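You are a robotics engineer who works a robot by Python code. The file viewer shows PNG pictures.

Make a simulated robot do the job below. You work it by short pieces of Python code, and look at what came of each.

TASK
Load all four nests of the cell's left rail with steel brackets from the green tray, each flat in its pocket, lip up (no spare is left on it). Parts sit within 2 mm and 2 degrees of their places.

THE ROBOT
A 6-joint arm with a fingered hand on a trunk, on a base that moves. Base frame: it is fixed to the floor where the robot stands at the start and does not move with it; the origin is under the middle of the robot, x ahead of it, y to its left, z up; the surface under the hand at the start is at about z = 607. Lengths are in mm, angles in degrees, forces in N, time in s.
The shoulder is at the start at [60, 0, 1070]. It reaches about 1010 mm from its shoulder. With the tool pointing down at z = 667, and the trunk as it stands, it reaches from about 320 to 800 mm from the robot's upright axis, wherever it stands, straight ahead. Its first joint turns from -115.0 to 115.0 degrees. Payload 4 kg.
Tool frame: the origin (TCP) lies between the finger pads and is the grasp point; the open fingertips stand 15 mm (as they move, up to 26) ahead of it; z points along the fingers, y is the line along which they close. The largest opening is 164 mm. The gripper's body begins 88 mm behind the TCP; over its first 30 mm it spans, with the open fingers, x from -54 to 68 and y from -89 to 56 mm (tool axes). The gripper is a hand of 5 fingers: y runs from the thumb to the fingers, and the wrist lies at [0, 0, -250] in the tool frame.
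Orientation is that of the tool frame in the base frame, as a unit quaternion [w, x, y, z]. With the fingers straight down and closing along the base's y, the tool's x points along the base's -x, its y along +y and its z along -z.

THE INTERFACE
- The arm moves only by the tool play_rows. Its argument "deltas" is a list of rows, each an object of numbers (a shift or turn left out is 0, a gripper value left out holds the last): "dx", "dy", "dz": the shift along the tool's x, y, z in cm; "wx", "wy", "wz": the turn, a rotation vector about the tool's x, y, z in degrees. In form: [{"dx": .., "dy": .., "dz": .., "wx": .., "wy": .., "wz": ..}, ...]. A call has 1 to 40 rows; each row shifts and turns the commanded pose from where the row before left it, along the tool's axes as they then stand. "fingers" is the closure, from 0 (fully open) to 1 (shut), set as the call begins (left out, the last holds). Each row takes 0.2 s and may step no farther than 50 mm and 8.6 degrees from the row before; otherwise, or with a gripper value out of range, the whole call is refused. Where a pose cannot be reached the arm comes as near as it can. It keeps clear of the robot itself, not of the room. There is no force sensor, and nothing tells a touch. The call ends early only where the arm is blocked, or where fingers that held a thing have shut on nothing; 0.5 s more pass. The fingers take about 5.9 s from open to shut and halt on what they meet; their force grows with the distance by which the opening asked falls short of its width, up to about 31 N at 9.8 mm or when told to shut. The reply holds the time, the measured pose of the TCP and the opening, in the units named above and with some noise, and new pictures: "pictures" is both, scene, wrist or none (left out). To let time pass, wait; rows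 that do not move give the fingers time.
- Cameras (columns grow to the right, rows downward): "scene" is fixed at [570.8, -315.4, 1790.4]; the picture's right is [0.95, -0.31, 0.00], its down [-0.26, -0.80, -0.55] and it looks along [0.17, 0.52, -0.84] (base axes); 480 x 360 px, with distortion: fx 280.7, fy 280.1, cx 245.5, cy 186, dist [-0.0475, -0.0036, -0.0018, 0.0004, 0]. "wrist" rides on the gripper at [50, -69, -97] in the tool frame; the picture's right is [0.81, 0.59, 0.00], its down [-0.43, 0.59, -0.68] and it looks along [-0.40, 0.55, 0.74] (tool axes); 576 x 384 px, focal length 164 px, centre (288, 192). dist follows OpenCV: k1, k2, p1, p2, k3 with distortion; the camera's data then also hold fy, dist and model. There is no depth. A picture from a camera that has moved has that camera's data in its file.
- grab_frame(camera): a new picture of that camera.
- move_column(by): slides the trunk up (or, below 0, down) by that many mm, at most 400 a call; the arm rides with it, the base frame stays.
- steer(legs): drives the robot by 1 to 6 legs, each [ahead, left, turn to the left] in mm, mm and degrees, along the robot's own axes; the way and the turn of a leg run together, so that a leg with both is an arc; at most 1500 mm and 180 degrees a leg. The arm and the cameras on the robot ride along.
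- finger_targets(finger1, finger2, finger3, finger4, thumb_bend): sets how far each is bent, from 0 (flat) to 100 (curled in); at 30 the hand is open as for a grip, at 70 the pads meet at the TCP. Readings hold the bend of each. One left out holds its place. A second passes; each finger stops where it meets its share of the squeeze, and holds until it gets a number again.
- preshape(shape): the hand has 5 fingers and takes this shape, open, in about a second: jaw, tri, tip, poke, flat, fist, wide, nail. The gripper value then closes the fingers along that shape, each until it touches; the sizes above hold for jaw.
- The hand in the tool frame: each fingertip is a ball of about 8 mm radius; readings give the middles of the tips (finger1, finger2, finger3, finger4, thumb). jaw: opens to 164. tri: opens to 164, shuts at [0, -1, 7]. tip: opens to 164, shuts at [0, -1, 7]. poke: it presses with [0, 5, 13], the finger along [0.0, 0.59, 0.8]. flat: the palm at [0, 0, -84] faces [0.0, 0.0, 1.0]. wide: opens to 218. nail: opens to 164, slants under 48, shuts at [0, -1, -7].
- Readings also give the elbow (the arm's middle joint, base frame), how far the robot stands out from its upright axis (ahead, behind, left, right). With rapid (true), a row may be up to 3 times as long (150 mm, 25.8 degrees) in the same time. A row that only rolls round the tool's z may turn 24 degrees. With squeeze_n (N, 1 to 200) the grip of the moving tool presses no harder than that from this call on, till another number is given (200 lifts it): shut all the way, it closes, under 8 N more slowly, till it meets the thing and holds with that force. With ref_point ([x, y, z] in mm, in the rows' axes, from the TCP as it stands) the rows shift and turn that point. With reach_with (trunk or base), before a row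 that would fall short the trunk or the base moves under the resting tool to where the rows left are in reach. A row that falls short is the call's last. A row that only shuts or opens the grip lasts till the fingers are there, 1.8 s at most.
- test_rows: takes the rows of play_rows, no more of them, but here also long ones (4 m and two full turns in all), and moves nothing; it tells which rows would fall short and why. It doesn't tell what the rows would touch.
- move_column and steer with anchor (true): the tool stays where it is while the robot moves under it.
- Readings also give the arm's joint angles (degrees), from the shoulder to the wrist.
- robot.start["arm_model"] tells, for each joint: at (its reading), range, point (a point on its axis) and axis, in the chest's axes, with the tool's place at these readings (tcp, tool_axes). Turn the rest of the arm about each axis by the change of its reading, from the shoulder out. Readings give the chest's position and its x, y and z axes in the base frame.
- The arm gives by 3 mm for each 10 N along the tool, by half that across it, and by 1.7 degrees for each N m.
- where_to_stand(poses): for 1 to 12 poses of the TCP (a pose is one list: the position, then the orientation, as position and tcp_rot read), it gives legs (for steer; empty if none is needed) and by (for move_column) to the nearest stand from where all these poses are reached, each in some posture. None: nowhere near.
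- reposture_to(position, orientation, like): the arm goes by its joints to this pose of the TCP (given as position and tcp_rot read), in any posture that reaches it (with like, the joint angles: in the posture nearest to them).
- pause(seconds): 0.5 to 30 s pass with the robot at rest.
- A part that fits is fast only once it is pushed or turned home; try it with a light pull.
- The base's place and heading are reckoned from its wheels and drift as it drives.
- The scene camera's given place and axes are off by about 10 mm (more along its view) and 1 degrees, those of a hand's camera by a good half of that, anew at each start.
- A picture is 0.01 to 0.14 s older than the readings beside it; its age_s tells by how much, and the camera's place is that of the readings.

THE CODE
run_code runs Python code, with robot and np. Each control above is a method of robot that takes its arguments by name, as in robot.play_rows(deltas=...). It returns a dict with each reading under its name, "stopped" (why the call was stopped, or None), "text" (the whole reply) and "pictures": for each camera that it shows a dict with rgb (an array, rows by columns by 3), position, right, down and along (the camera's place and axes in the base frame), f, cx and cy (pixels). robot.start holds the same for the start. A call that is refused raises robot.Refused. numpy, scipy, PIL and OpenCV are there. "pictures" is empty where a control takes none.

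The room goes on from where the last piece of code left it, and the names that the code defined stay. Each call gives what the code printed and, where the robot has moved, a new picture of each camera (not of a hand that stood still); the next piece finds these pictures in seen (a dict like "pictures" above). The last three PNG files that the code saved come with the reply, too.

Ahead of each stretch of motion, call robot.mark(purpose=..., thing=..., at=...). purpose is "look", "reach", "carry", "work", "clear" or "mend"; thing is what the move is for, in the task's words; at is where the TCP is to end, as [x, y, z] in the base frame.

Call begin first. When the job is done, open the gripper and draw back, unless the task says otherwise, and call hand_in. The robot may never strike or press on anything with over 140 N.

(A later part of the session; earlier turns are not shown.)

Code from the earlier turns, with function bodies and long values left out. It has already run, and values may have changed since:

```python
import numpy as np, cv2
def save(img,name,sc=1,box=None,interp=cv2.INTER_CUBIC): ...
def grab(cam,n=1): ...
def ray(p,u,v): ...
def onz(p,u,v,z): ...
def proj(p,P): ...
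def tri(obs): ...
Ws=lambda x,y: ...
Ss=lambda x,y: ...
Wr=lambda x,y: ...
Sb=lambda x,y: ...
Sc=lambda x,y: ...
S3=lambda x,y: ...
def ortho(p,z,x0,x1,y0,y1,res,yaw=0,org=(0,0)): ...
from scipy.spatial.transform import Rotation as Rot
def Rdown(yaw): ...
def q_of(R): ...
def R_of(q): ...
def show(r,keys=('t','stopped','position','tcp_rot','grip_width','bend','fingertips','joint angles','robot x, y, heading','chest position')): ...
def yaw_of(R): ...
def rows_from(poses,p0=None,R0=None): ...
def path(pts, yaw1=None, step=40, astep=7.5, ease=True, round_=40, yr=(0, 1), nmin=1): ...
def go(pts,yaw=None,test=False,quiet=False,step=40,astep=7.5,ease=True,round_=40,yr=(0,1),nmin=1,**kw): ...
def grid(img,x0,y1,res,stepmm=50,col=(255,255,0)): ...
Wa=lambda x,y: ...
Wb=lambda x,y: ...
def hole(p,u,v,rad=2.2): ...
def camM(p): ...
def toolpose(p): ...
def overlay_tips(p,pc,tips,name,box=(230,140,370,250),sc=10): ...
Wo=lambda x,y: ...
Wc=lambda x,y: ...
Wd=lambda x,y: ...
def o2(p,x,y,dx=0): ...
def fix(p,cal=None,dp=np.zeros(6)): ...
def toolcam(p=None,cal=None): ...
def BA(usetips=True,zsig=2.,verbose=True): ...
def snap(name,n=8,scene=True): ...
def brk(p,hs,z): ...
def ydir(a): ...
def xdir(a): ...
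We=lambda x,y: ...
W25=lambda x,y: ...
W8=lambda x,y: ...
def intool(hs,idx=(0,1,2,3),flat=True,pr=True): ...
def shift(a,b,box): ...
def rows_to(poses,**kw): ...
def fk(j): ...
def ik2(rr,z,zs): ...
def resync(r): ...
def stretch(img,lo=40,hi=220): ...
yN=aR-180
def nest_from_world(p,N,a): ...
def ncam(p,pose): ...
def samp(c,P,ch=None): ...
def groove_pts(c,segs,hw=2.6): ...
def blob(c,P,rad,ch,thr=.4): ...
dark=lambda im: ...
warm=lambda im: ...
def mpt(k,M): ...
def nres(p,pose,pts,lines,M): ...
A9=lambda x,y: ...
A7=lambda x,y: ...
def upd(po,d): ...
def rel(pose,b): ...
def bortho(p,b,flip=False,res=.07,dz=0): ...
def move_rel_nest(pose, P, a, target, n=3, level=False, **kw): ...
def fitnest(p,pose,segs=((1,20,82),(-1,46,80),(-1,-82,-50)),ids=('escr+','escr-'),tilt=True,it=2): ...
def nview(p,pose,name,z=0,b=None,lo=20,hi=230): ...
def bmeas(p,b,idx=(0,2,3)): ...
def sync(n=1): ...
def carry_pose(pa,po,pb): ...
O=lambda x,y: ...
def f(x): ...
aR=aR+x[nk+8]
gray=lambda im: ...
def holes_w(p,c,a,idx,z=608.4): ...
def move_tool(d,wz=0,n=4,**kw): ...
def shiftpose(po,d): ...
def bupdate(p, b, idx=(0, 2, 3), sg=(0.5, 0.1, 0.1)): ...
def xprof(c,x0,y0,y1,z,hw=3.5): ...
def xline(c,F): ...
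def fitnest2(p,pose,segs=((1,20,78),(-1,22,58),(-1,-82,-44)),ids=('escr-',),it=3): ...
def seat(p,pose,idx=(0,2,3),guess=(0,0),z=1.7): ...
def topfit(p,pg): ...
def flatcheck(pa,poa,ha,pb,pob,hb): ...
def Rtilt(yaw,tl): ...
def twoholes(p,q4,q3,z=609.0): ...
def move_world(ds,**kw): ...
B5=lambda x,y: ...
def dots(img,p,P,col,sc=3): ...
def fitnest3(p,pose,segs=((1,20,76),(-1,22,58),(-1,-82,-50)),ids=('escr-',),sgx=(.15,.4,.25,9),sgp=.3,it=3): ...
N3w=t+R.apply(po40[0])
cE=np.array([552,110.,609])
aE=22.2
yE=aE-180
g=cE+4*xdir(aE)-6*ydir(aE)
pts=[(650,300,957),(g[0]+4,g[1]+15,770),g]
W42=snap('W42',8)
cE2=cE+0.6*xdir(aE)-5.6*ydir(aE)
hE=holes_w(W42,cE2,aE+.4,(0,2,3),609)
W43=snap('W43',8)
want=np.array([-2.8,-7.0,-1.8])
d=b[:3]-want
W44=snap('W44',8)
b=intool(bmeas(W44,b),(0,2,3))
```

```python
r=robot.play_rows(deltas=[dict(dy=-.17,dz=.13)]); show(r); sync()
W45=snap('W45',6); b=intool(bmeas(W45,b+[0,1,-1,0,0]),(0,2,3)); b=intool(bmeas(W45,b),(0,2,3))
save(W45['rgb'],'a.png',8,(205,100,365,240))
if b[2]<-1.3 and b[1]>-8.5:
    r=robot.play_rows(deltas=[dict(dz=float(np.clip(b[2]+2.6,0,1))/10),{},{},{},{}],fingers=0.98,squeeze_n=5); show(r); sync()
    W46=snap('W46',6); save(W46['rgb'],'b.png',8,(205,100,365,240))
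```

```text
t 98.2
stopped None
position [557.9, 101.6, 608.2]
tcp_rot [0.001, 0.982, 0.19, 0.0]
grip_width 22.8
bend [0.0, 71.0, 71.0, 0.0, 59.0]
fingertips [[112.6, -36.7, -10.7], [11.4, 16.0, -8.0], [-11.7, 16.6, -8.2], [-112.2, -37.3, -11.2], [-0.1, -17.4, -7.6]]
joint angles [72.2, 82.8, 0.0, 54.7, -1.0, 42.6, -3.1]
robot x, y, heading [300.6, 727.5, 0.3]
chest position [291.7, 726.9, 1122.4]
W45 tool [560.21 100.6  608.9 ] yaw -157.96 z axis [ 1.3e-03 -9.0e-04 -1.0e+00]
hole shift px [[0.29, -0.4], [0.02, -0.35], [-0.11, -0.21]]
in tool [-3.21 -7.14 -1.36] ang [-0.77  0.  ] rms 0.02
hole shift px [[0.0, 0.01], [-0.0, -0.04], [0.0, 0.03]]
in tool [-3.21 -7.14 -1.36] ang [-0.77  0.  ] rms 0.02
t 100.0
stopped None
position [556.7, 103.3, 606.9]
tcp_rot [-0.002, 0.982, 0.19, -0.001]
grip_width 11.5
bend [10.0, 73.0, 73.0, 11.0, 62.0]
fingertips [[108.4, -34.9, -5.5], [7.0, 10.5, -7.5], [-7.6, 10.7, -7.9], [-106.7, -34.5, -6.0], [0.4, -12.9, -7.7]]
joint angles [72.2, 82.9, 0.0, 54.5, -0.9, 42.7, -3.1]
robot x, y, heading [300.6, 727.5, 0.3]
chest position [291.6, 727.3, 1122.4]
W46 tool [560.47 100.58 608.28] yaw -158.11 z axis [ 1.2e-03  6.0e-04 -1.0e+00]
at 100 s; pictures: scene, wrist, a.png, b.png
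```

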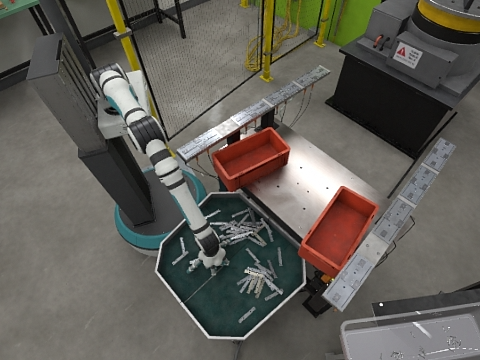

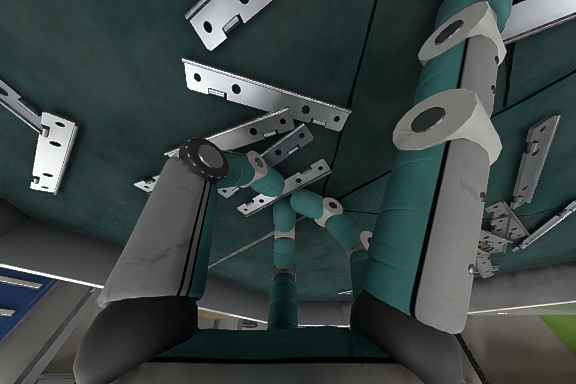

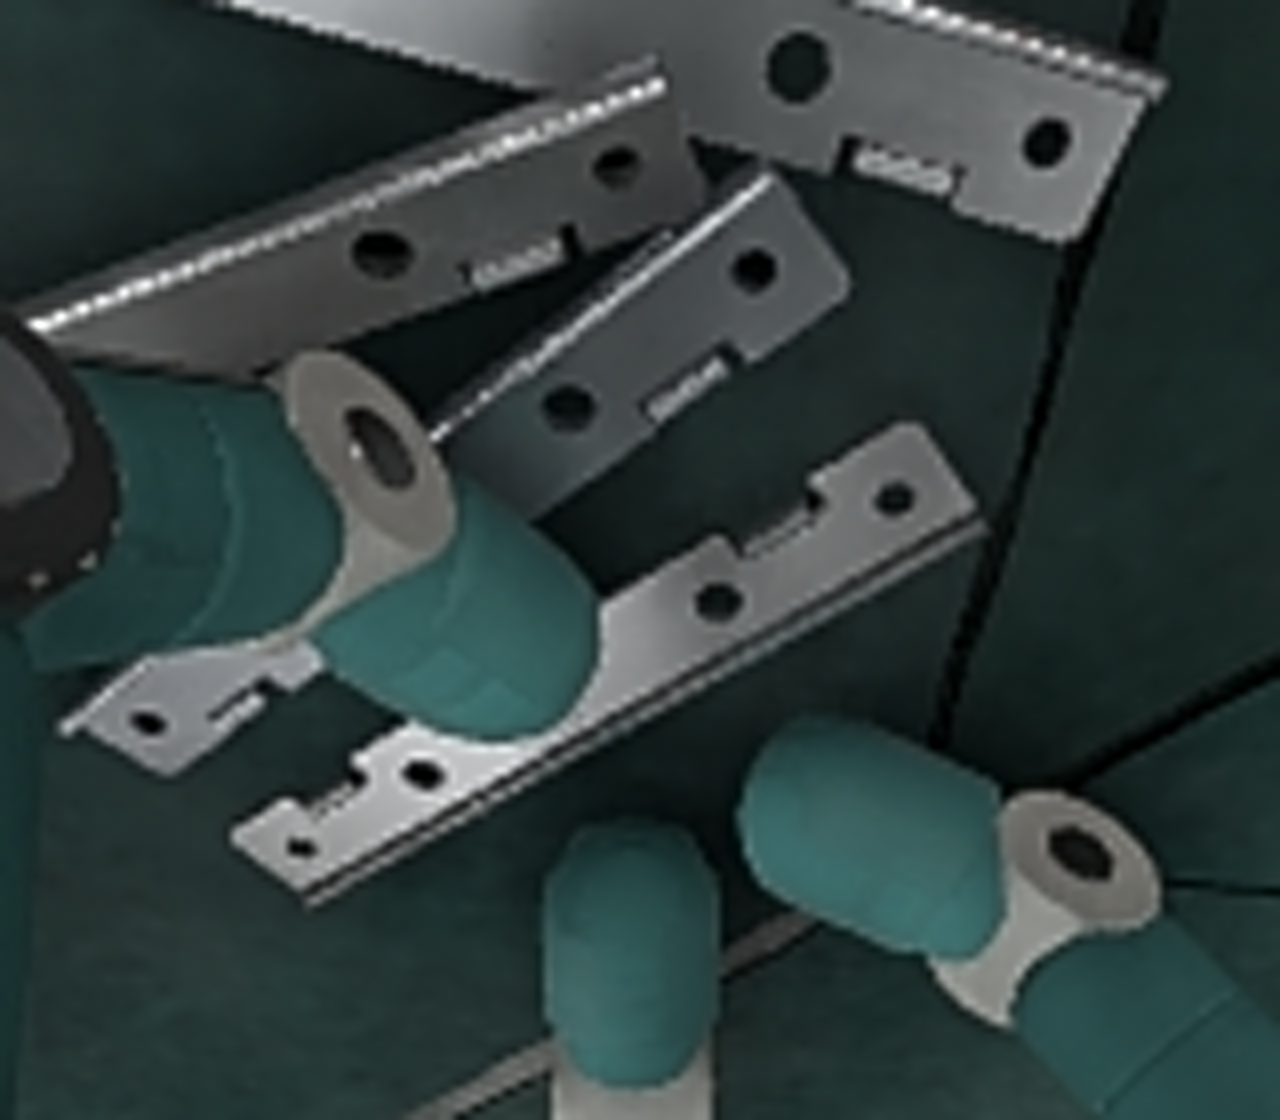

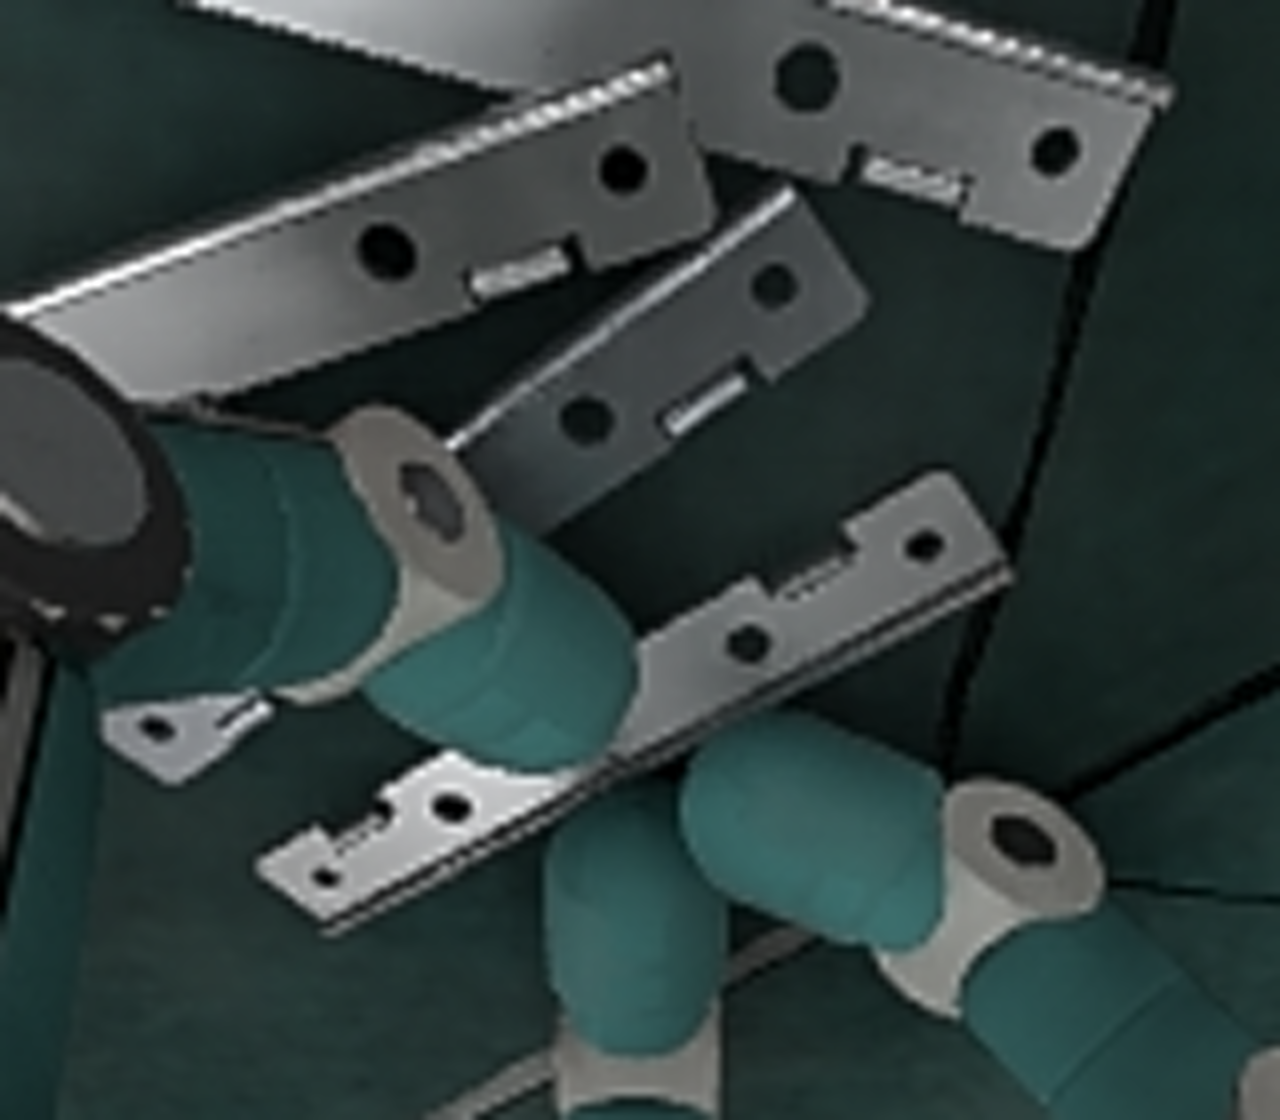

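```python
N4=N3w+204.6*xdir(aR); print(N4)
robot.mark(purpose='carry',thing='steel bracket to the fourth nest of the left rail',at=[float(N4[0]),float(N4[1]),906])
Q=lambda x,y:(205+(x+.5)/8-.5,100+(y+.5)/8-.5)
b4=intool([hole(W46,*Q(*q),rad=rr) for q,rr in [((326,876),2.6),((451,807),3.2),((748,644),3.6),((924,545),3.2)]])
r=robot.play_rows(deltas=[dict(dz=-.8)]*7); show(r); sync()
W47=snap('W47',8); save(W47['rgb'],'b.png',8,(205,100,365,240))
b4=intool(bmeas(W47,b4,(0,1,2,3)))
```

```text
[1263.12566963  788.0728972   901.65436315]
in tool [-3.15 -2.91 -2.76] ang [-0.12  0.  ] rms 0.058
t 101.8
stopped None
position [557.6, 102.8, 661.9]
tcp_rot [0.002, 0.982, 0.19, 0.0]
grip_width 10.7
bend [23.0, 73.0, 73.0, 21.0, 62.0]
fingertips [[93.7, -30.9, 3.6], [7.0, 10.5, -7.5], [-7.6, 10.7, -7.9], [-96.1, -30.5, 2.4], [0.4, -12.9, -7.7]]
joint angles [72.1, 74.5, 0.0, 62.4, -0.9, 43.0, -3.0]
robot x, y, heading [300.6, 727.5, 0.3]
chest position [291.8, 726.9, 1122.3]
W47 tool [559.08 101.72 662.33] yaw -158.14 z axis [ 7.0e-04 -2.2e-03 -1.0e+00]
hole shift px [[-0.17, -0.42], [-0.1, -0.4], [-0.4, -0.04], [-0.16, -0.28]]
in tool [-3.32 -2.95 -2.33] ang [0.04 0.  ] rms 0.111
at 102 s; pictures: scene, wrist, b.png
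```

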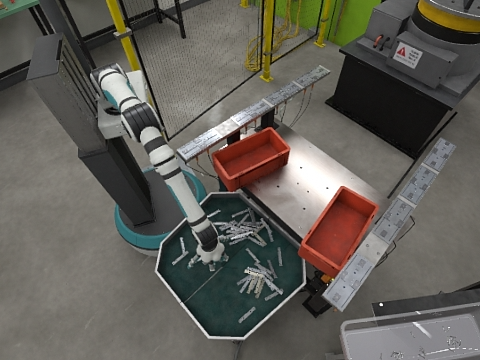

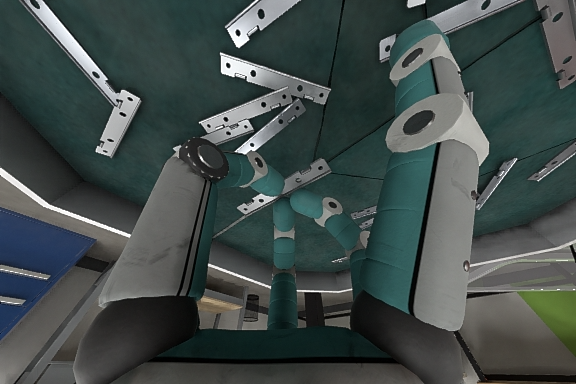

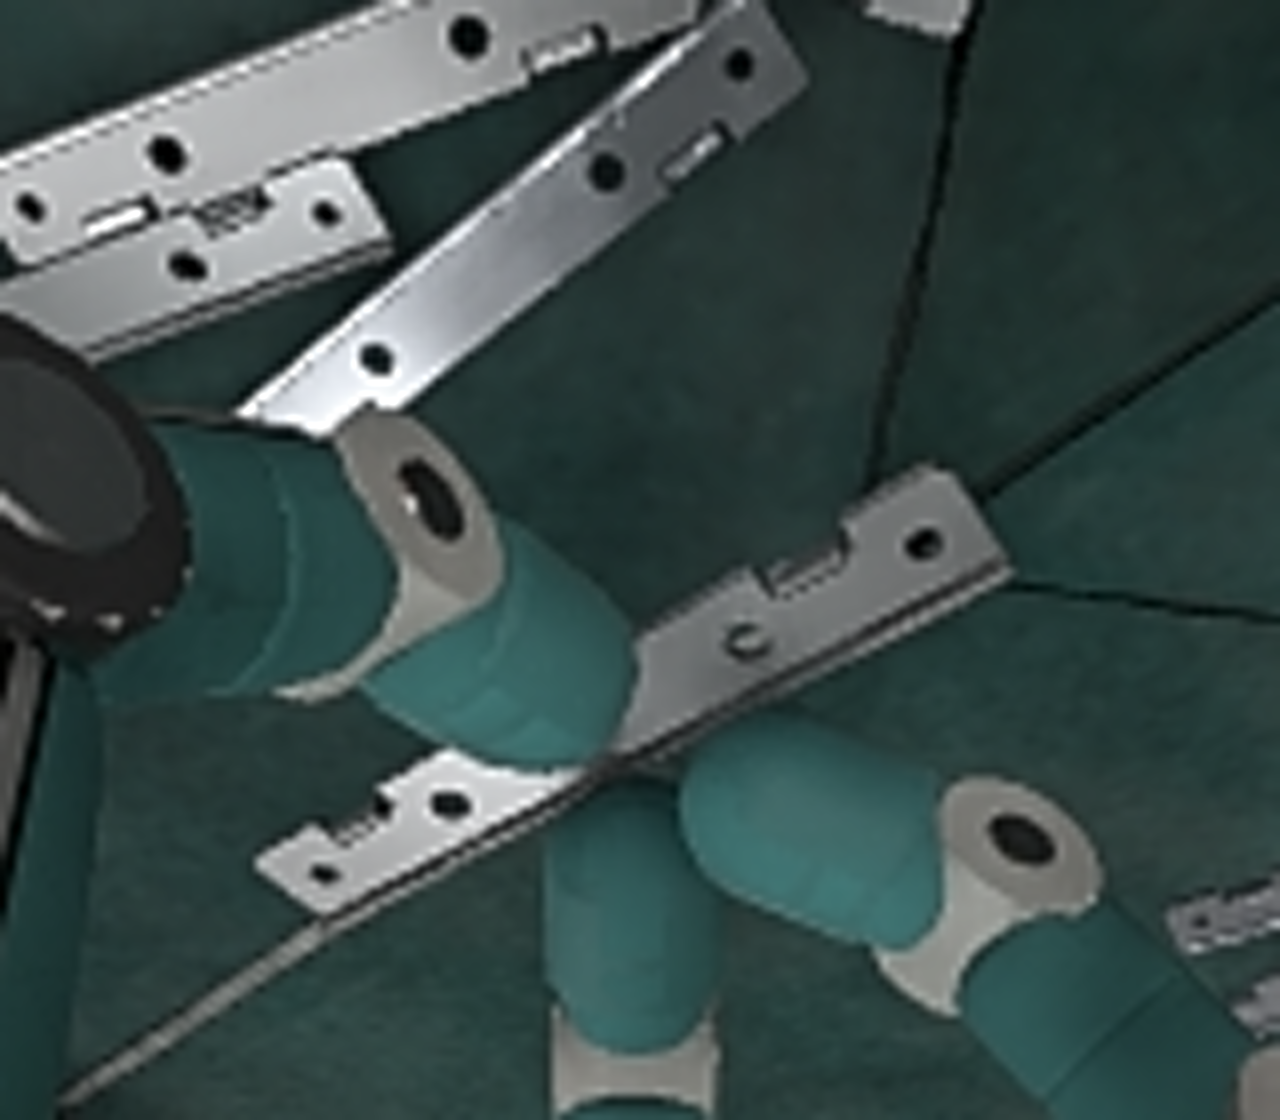

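```python
leg=np.array([200,164,0.]); lw=Rot.from_euler('z',.3,degrees=True).apply(leg)
g=N4-Rdown(yN).apply(b4[:3])-lw; g[2]=946
pts=[(565,122,790),(660,280,957),g]
go(pts,yN,step=42,round_=110,test=True)
r=go(pts,yN,step=42,round_=110); sync()
assert r['stopped'] is None and r['position'][2]>938
r=robot.steer(legs=[[float(leg[0]),float(leg[1]),0]]); show(r); sync()
W48=snap('W48',8); pg=nest_from_world(W48,N4,aR); nview(W48,pg,'a.png',b=b4)
```

```text
23 every row is in reach
fingertips at the last pose, as now bent (base frame): [[1138.0, 690.0, 942.0], [1076.0, 617.0, 953.0], [1063.0, 611.0, 953.0], [965.0, 614.0, 943.0], [1060.0, 636.0, 953.0]]
t 106.8
stopped None
position [1066.8, 624.0, 945.7]
tcp_rot [-0.001, 0.979, 0.203, -0.001]
grip_width 10.7
bend [23.0, 73.0, 73.0, 21.0, 62.0]
fingertips [[93.9, -31.9, 3.3], [8.0, 11.3, -7.1], [-7.6, 10.7, -7.9], [-96.1, -30.5, 2.4], [0.4, -12.9, -7.7]]
joint angles [8.6, 59.6, 0.0, 47.0, 0.1, 74.0, 58.3]
robot x, y, heading [300.6, 727.5, 0.3]
chest position [293.2, 728.3, 1121.4]
rows 23 err [-1.4  2.4 -0.3] yaw -156.57
t 108.8
stopped None
position [1267.7, 791.3, 945.4]
tcp_rot [-0.001, 0.979, 0.203, 0.0]
grip_width 10.7
bend [23.0, 73.0, 73.0, 21.0, 62.0]
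fingertips [[93.9, -31.9, 3.3], [8.3, 11.5, -7.2], [-8.5, 10.6, -7.2], [-96.1, -30.5, 2.4], [0.4, -12.9, -7.7]]
joint angles [9.8, 55.1, 0.0, 53.5, 0.9, 71.2, 56.8]
robot x, y, heading [501.7, 895.7, 0.2]
chest position [510.1, 905.5, 1121.7]
W48 tool [1270.04  791.69  946.04] yaw -156.44 z axis [-9.e-04  5.e-03 -1.e+00]
at 109 s; pictures: scene, wrist, a.png
```

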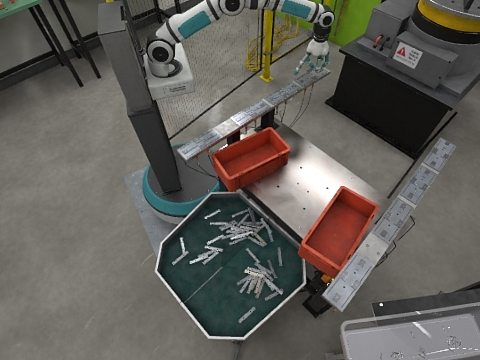

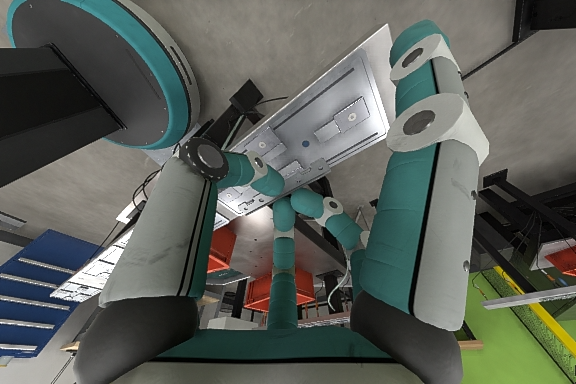

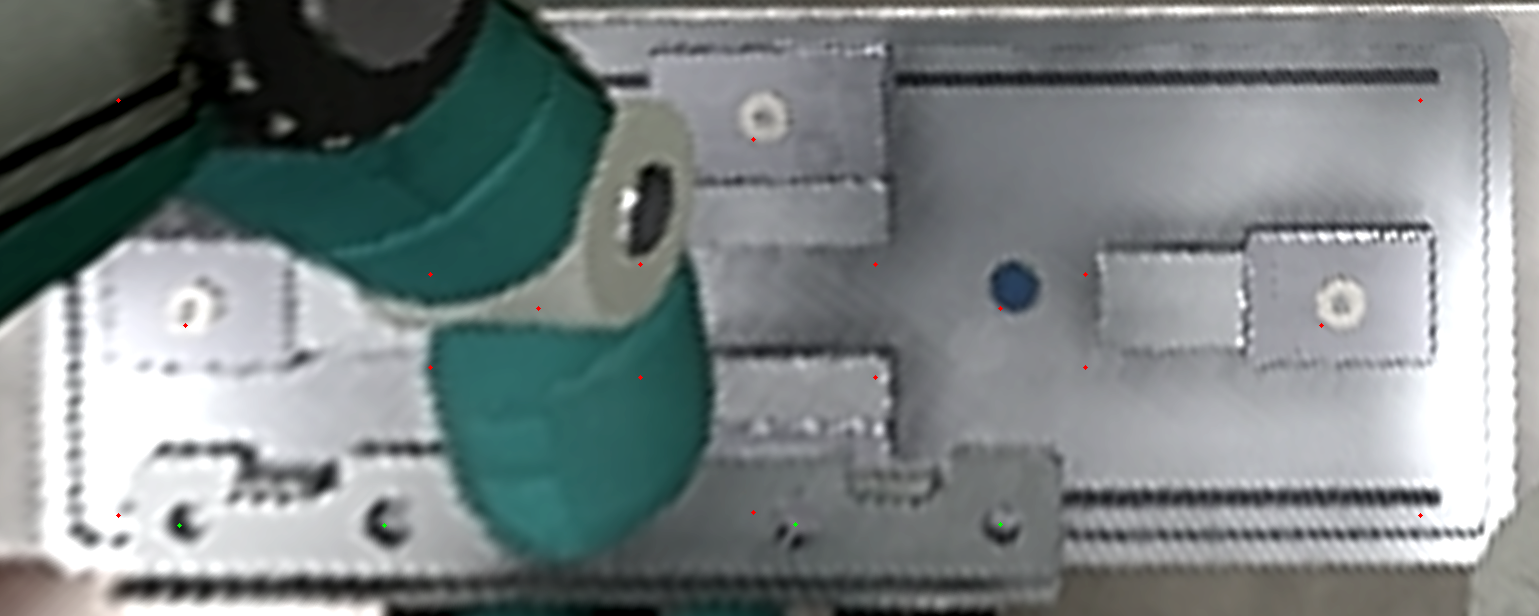

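```python
po48=fitnest(W48,shiftpose(pg,[1.8,2.8,0]),ids=('escr+','sens+','sscr+'),segs=((1,20,82),(-1,42,82)),it=3)
P,a=rel(po48,b4)
r,pg=move_rel_nest(po48,P,a,(0,0,15),n=5); sync()
W49=snap('W49',8); po49=fitnest3(W49,pg,ids=('escr+',),sgp=.15,sgx=(.2,9,.25,.5),segs=((1,20,78),(-1,42,76),(-1,-82,-58)),it=5); b4=bupdate(W49,b4); P,a=rel(po49,b4); nview(W49,po49,'a.png',b=b4,hi=255)
```

```text
nest fit rms 0.36 max 1.17
bracket in nest [ 2.19  0.17 44.74] ang -0.12 tool z in nest [ 0.0011  0.0048 -1.    ]
t 110.9
stopped None
position [1263.5, 791.9, 915.9]
tcp_rot [-0.001, 0.979, 0.204, -0.001]
grip_width 10.7
bend [23.0, 73.0, 73.0, 21.0, 62.0]
fingertips [[93.9, -31.9, 3.3], [8.3, 11.5, -7.2], [-8.5, 10.6, -7.2], [-96.1, -30.5, 2.4], [0.4, -12.9, -7.7]]
joint angles [10.1, 55.9, 0.0, 56.4, 0.9, 67.5, 56.6]
robot x, y, heading [501.9, 896.0, 0.2]
chest position [510.0, 907.2, 1120.7]
W49 tool [1264.54  789.34  915.26] yaw -156.43 z axis [-0.0011  0.0025 -1.    ]
nest fit rms 1.78 max 5.96 [ 0.06 -2.36 -0.33  2.49]
hole shift px [[0.18, -0.31], [0.49, -0.3], [0.16, -0.06]]
in hand [-3.16 -2.76 -2.04] 0.1
bracket in nest [-3.75 -1.68 13.9 ] ang 0.69 tool z in nest [ 0.0207  0.0018 -0.9998]
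at 111 s; pictures: scene, wrist, a.png
```

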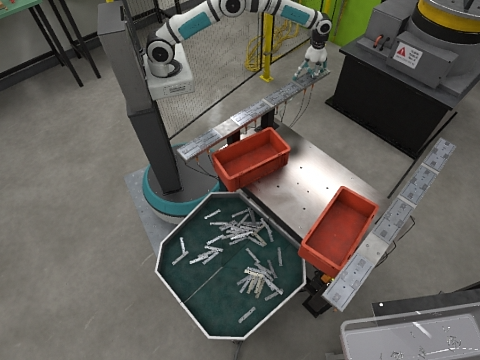

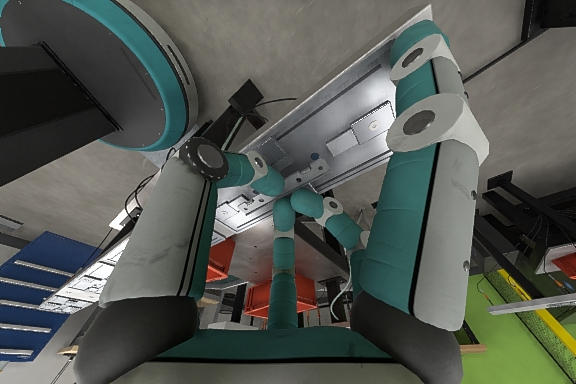

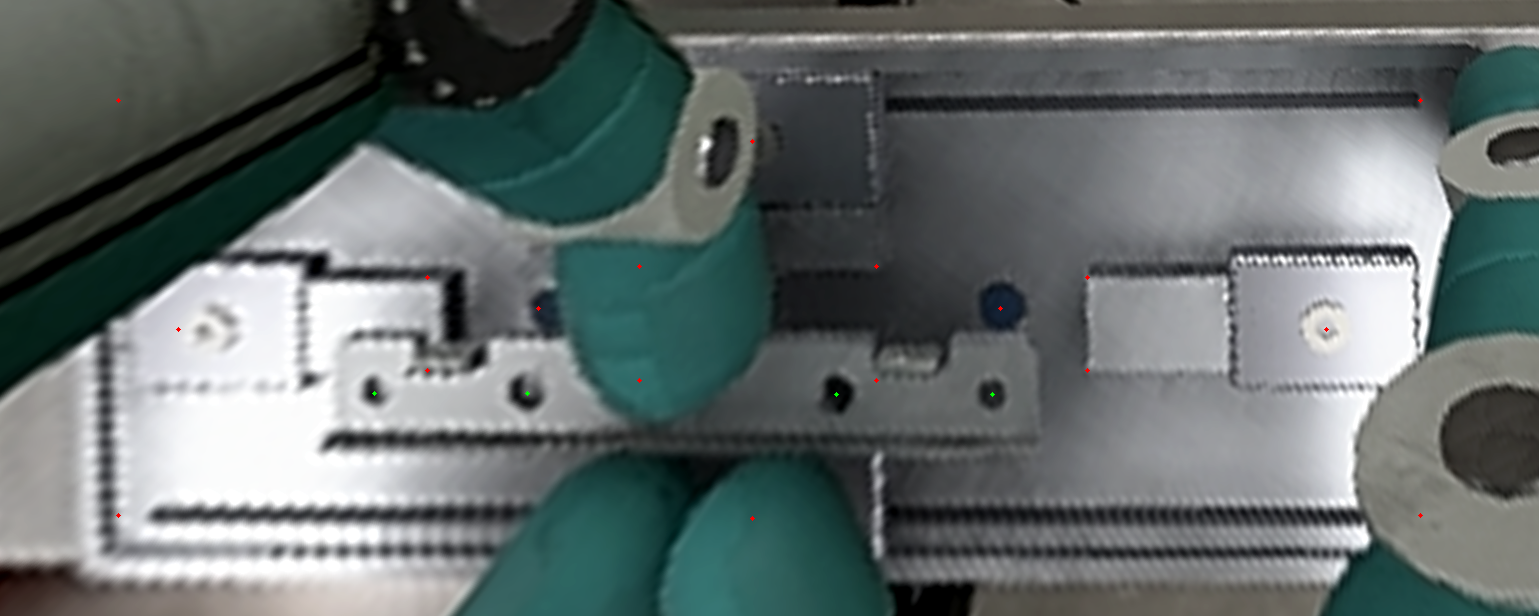

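```python
sg_=((1,20,78),(-1,22,76),(-1,-82,-40))
po49=fitnest(W49,po49,ids=('escr+','sens+'),segs=sg_,it=3); rel(po49,b4)
po49=fitnest3(W49,po49,ids=('escr+',),sgp=.15,sgx=(.2,9,.25,.5),segs=sg_,it=3); P,a=rel(po49,b4); nview(W49,po49,'a.png',b=b4,hi=255)
```

```text
nest fit rms 0.35 max 0.62
bracket in nest [-3.48 -0.68 15.22] ang -0.27 tool z in nest [-1.0e-04  1.4e-03 -1.0e+00]
nest fit rms 0.31 max 0.92 [ 0.1  -2.33  0.05 -0.19]
bracket in nest [-3.53 -0.56 15.35] ang -0.33 tool z in nest [-8.0e-04  1.9e-03 -1.0e+00]
at 111 s; pictures: a.png
```

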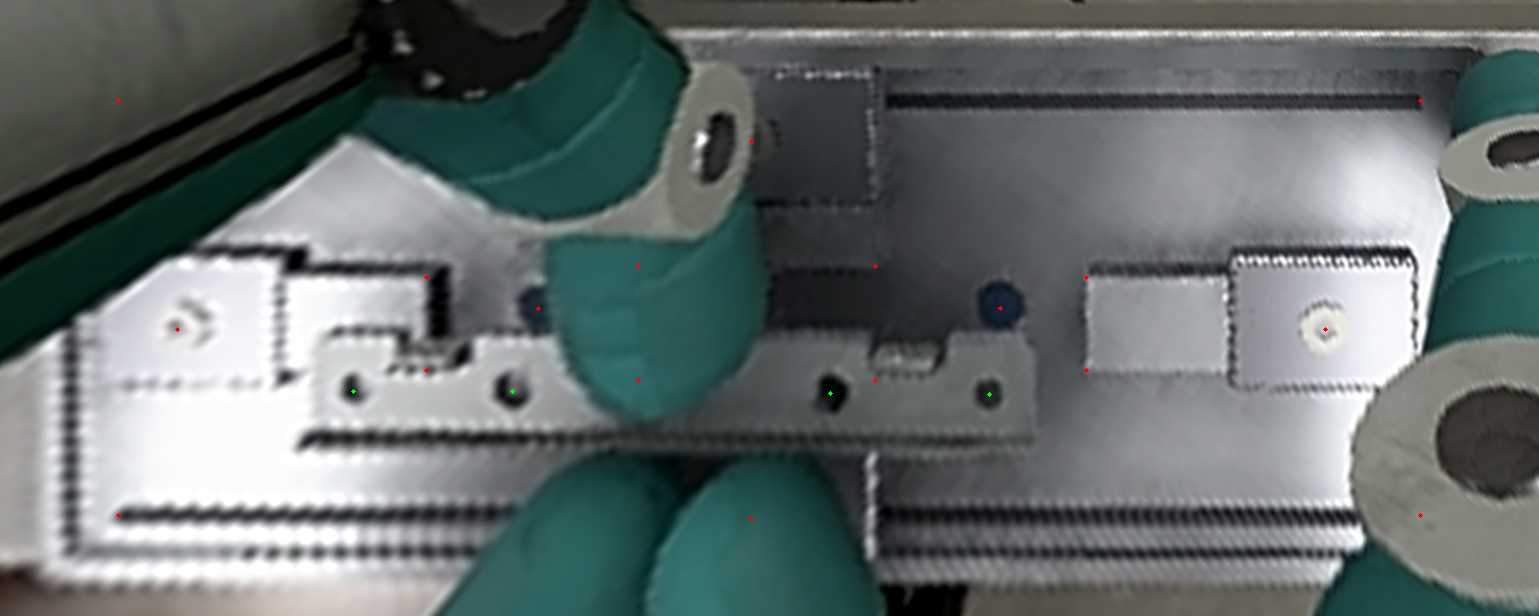

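```python
r,pg=move_rel_nest(po49,P,a,(0.1,0,8.0),n=3); sync()
W50=snap('W50',8)
def fit4(p,pg):
    sg_=((1,20,76),(-1,22,60),(-1,-82,-40))
    po=fitnest3(p,pg,ids=(),sgx=(.2,99,99,99),segs=sg_,it=3)
    return fitnest3(p,po,ids=(),sgx=(.15,99,.25,.5),segs=sg_,it=3)
po50=fit4(W50,shiftpose(pg,[0,0,-1.5])); b4=bupdate(W50,b4,(0,1,2,3),(.3,.3,.15,.15)); P,a=rel(po50,b4); nview(W50,po50,'a.png',b=b4,hi=255)
```

```text
t 111.8
stopped None
position [1266.4, 792.0, 909.8]
tcp_rot [-0.002, 0.978, 0.208, -0.001]
grip_width 10.7
bend [23.0, 73.0, 73.0, 20.0, 62.0]
fingertips [[93.9, -31.9, 3.3], [8.3, 11.5, -7.2], [-8.5, 10.6, -7.2], [-96.6, -31.1, 1.0], [0.4, -12.9, -7.7]]
joint angles [9.8, 57.1, 0.0, 55.0, 0.8, 67.8, 56.3]
robot x, y, heading [501.9, 896.0, 0.2]
chest position [509.8, 907.2, 1120.8]
W50 tool [1268.49  791.76  910.02] yaw -155.99 z axis [-0.0021  0.002  -1.    ]
nest fit rms 0.24 max 0.51 [ 0.   -2.58 -0.25 -0.51]
nest fit rms 0.31 max 0.65 [ 0.02 -2.53  0.02 -0.33]
hole shift px [[-0.1, -0.26], [-0.24, -0.07], [0.12, -0.09], [-0.18, 0.09]]
in hand [-3.22 -2.78 -1.93] 0.26
bracket in nest [-0.01  0.44  9.48] ang 0.02 tool z in nest [-0.0012  0.0019 -1.    ]
at 112 s; pictures: scene, wrist, a.png
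```

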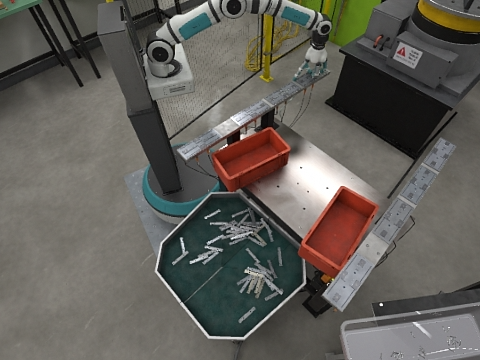

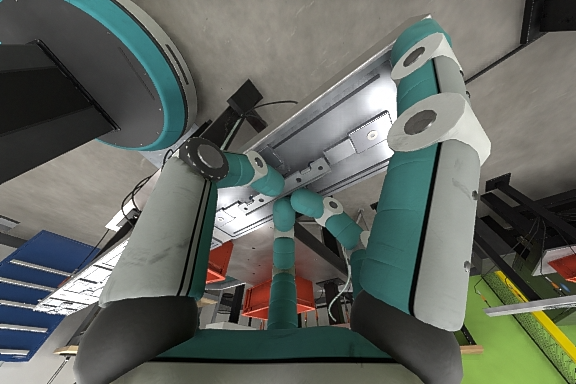

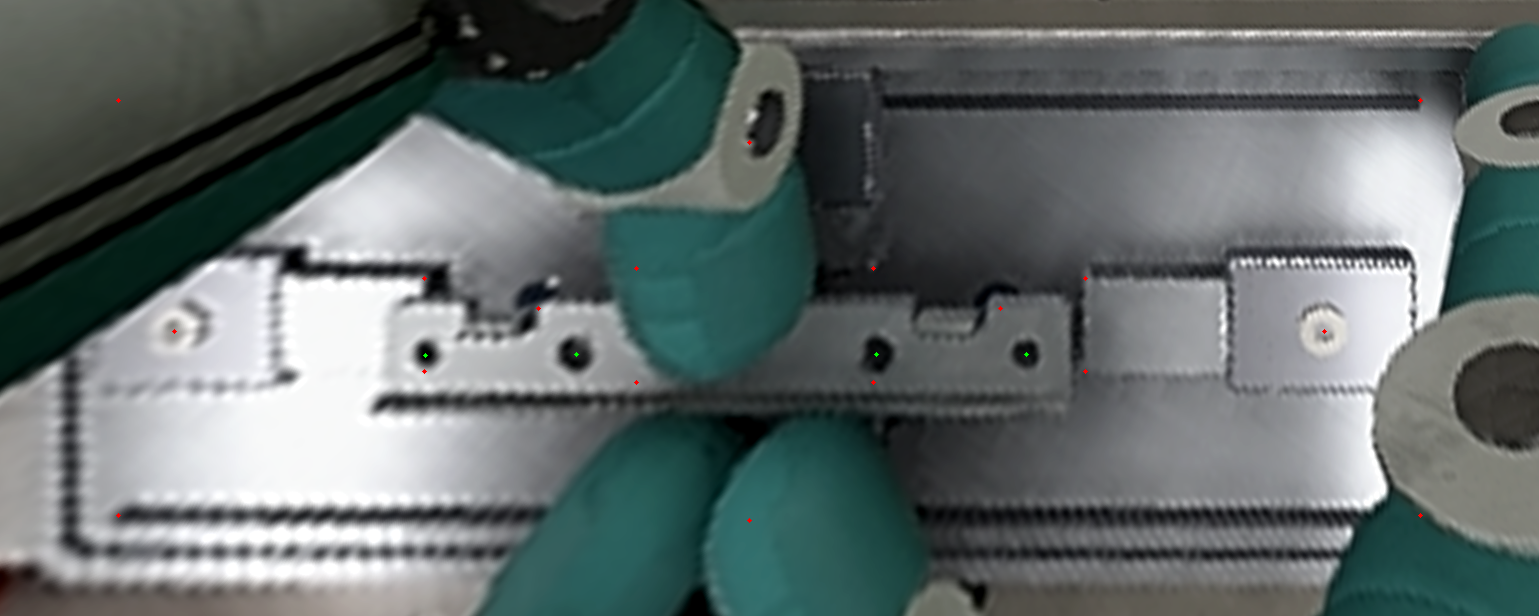

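```python
r,pg=move_rel_nest(po50,P,0,(0,0.2,5.5),n=2); sync()
r=robot.finger_targets(finger1=0,finger4=0); show(r); sync()
W51=snap('W51',8); po51=fit4(W51,shiftpose(pg,[0,0,-.7])); b4=bupdate(W51,b4,(0,1,2,3),(.3,.3,.15,.15)); P,a=rel(po51,b4); nview(W51,po51,'a.png',b=b4,hi=255)
```

```text
t 112.5
stopped None
position [1266.6, 793.7, 908.9]
tcp_rot [-0.003, 0.978, 0.207, -0.001]
grip_width 10.7
bend [22.0, 73.0, 73.0, 19.0, 62.0]
fingertips [[95.3, -30.7, 2.3], [8.3, 11.5, -7.2], [-8.0, 10.5, -7.6], [-97.6, -31.3, 1.4], [0.4, -12.9, -7.7]]
joint angles [9.8, 57.3, 0.0, 55.0, 1.1, 67.6, 56.2]
robot x, y, heading [501.9, 896.0, 0.2]
chest position [509.3, 907.6, 1121.6]
t 113.4
stopped None
position [1265.3, 792.3, 905.4]
tcp_rot [-0.002, 0.978, 0.208, 0.0]
grip_width 89.0
bend [16.0, 73.0, 73.0, 12.0, 62.0]
fingertips [[101.9, -33.3, -2.4], [8.3, 11.5, -7.2], [-8.0, 10.5, -7.6], [-106.0, -33.8, -5.6], [0.4, -12.9, -7.7]]
joint angles [9.8, 57.2, 0.0, 55.4, 0.9, 67.1, 56.3]
robot x, y, heading [501.9, 896.0, 0.2]
chest position [509.2, 907.8, 1122.2]
W51 tool [1268.75  793.99  906.26] yaw -155.97 z axis [ 3.0e-04  3.3e-03 -1.0e+00]
nest fit rms 0.27 max 0.41 [ 0.   -2.6  -0.37 -0.58]
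nest fit rms 0.3 max 0.52 [ 0.02 -2.48  0.01 -0.24]
hole shift px [[-0.08, 0.17], [-0.15, 0.24], [0.07, 0.14], [-0.08, 0.1]]
in hand [-3.28 -2.73 -2.  ] 0.23
bracket in nest [0.23 0.86 5.32] ang 0.03 tool z in nest [ 0.002   0.0022 -1.    ]
at 113 s; pictures: scene, wrist, a.png
```

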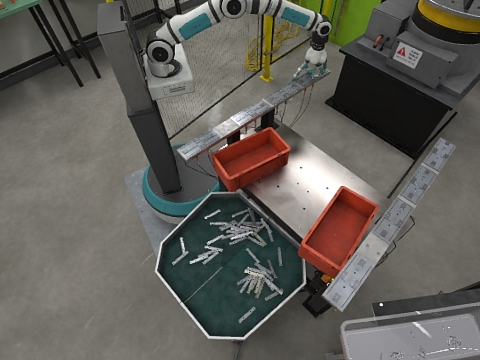

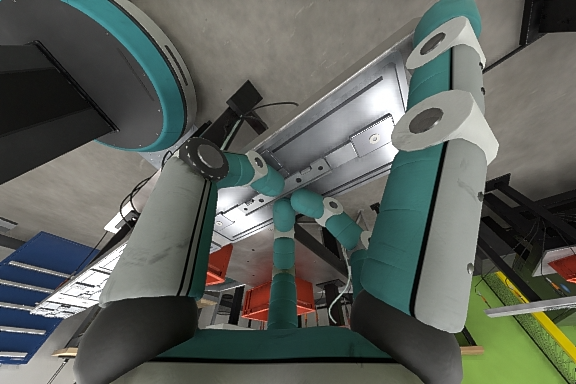

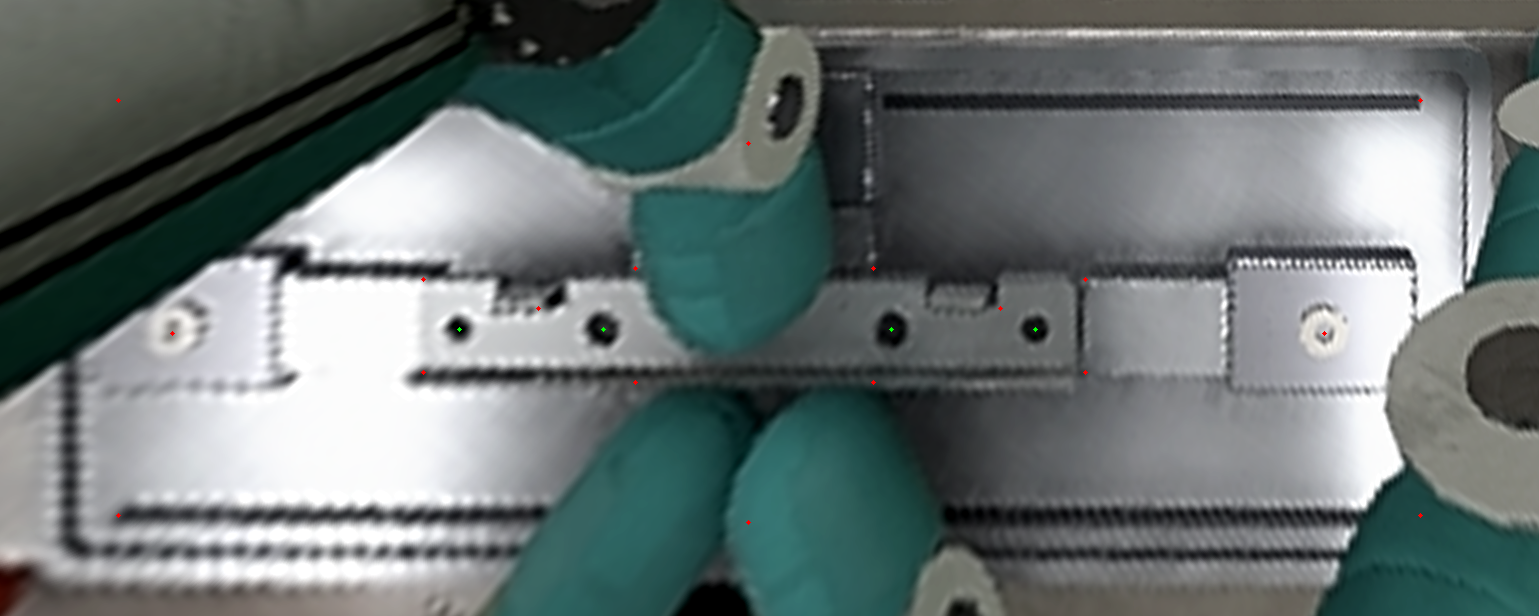

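```python
v=po51[1].apply([0,-1.0,.9])/10
r=robot.play_rows(deltas=[dict(dx=float(v[0]),dy=float(v[1]),dz=float(v[2]))]); show(r); sync()
W52=snap('W52',8); po52=fit4(W52,shiftpose(po51,[0,.5,0])); b4=bupdate(W52,b4,(0,1,2,3),(.3,.3,.15,.15)); P,a=rel(po52,b4); nview(W52,po52,'a.png',b=b4,hi=255)
```

```text
t 113.9
stopped None
position [1265.4, 793.3, 905.8]
tcp_rot [-0.002, 0.978, 0.208, -0.001]
grip_width 90.0
bend [15.0, 73.0, 73.0, 10.0, 62.0]
fingertips [[102.9, -33.9, -3.6], [8.3, 11.5, -7.2], [-8.0, 10.5, -7.6], [-108.0, -34.6, -5.8], [0.4, -12.9, -7.7]]
joint angles [9.9, 57.3, 0.0, 55.2, 0.8, 67.3, 56.3]
robot x, y, heading [502.0, 896.0, 0.2]
chest position [509.3, 908.0, 1122.2]
W52 tool [1267.64  790.86  905.74] yaw -155.96 z axis [-0.0031  0.0031 -1.    ]
nest fit rms 0.26 max 0.46 [ 0.   -2.56 -0.42 -0.61]
nest fit rms 0.32 max 0.74 [ 0.02 -2.46  0.01 -0.24]
hole shift px [[-0.09, -0.02], [-0.13, 0.08], [0.07, 0.0], [-0.05, -0.06]]
in hand [-3.26 -2.77 -2.03] 0.22
bracket in nest [0.16 0.62 5.42] ang 0.06 tool z in nest [-0.0013  0.0033 -1.    ]
at 114 s; pictures: scene, wrist, a.png
```

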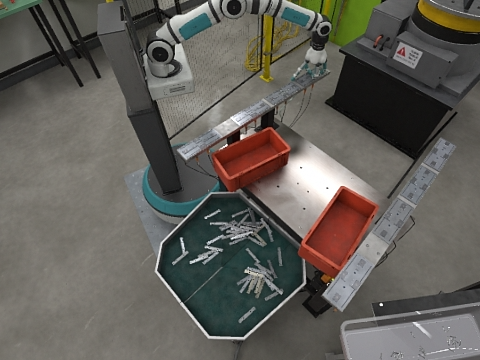

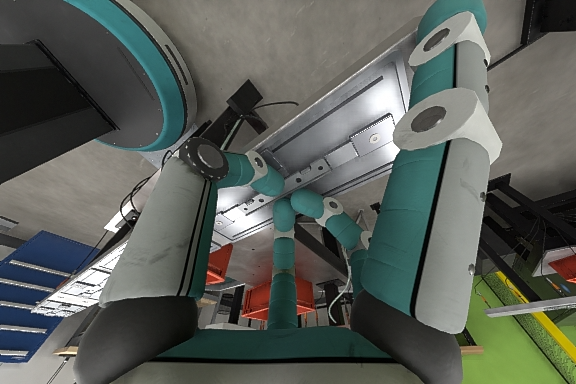

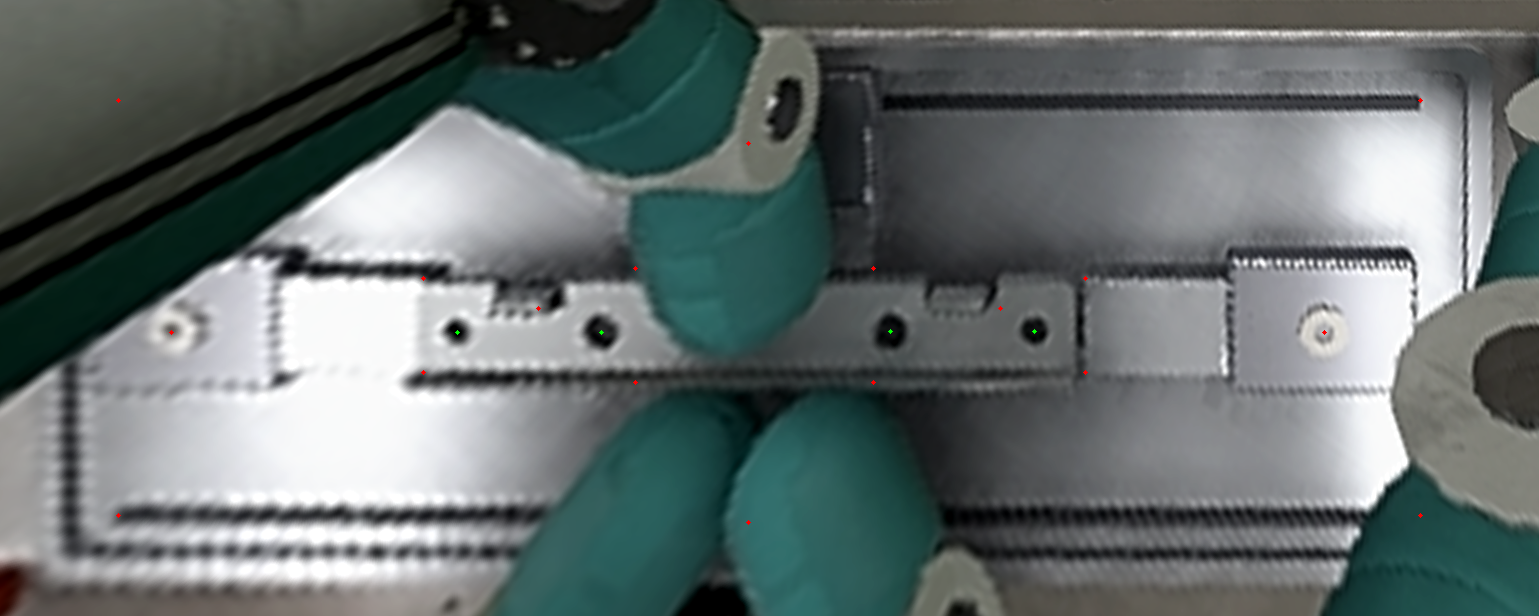

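```python
robot.mark(purpose='clear',thing='steel bracket in the fourth nest',at=[1225,750,958])
r=robot.play_rows(deltas=[dict(dy=.05),{},{}],fingers=0.86); show(r); sync()
W53=snap('W53',8); po53=fit4(W53,po52); nview(W53,po53,'a.png',hi=255); hs53=seat(W53,po53)
```

```text
t 115.8
stopped None
position [1266.9, 792.0, 904.2]
tcp_rot [-0.002, 0.978, 0.208, -0.001]
grip_width 22.6
bend [13.0, 72.0, 72.0, 12.0, 59.0]
fingertips [[103.0, -34.2, -2.9], [9.7, 14.2, -9.7], [-9.9, 14.0, -9.4], [-105.6, -35.6, -5.0], [0.1, -18.6, -7.8]]
joint angles [9.9, 57.5, 0.0, 54.9, 0.8, 67.4, 56.3]
robot x, y, heading [501.9, 896.0, 0.2]
chest position [509.5, 907.8, 1122.2]
W53 tool [1269.2   790.92  905.15] yaw -155.98 z axis [-0.0022  0.0016 -1.    ]
nest fit rms 0.27 max 0.49 [ 0.   -2.46 -0.17 -0.33]
nest fit rms 0.29 max 0.48 [ 0.01 -2.43  0.02 -0.2 ]
holes [[-36.08, -0.58], [17.19, -0.12], [34.87, -0.03]] centre [-0.61 -0.3 ] len 70.95 ang 0.44
at 116 s; pictures: scene, wrist, a.png
```

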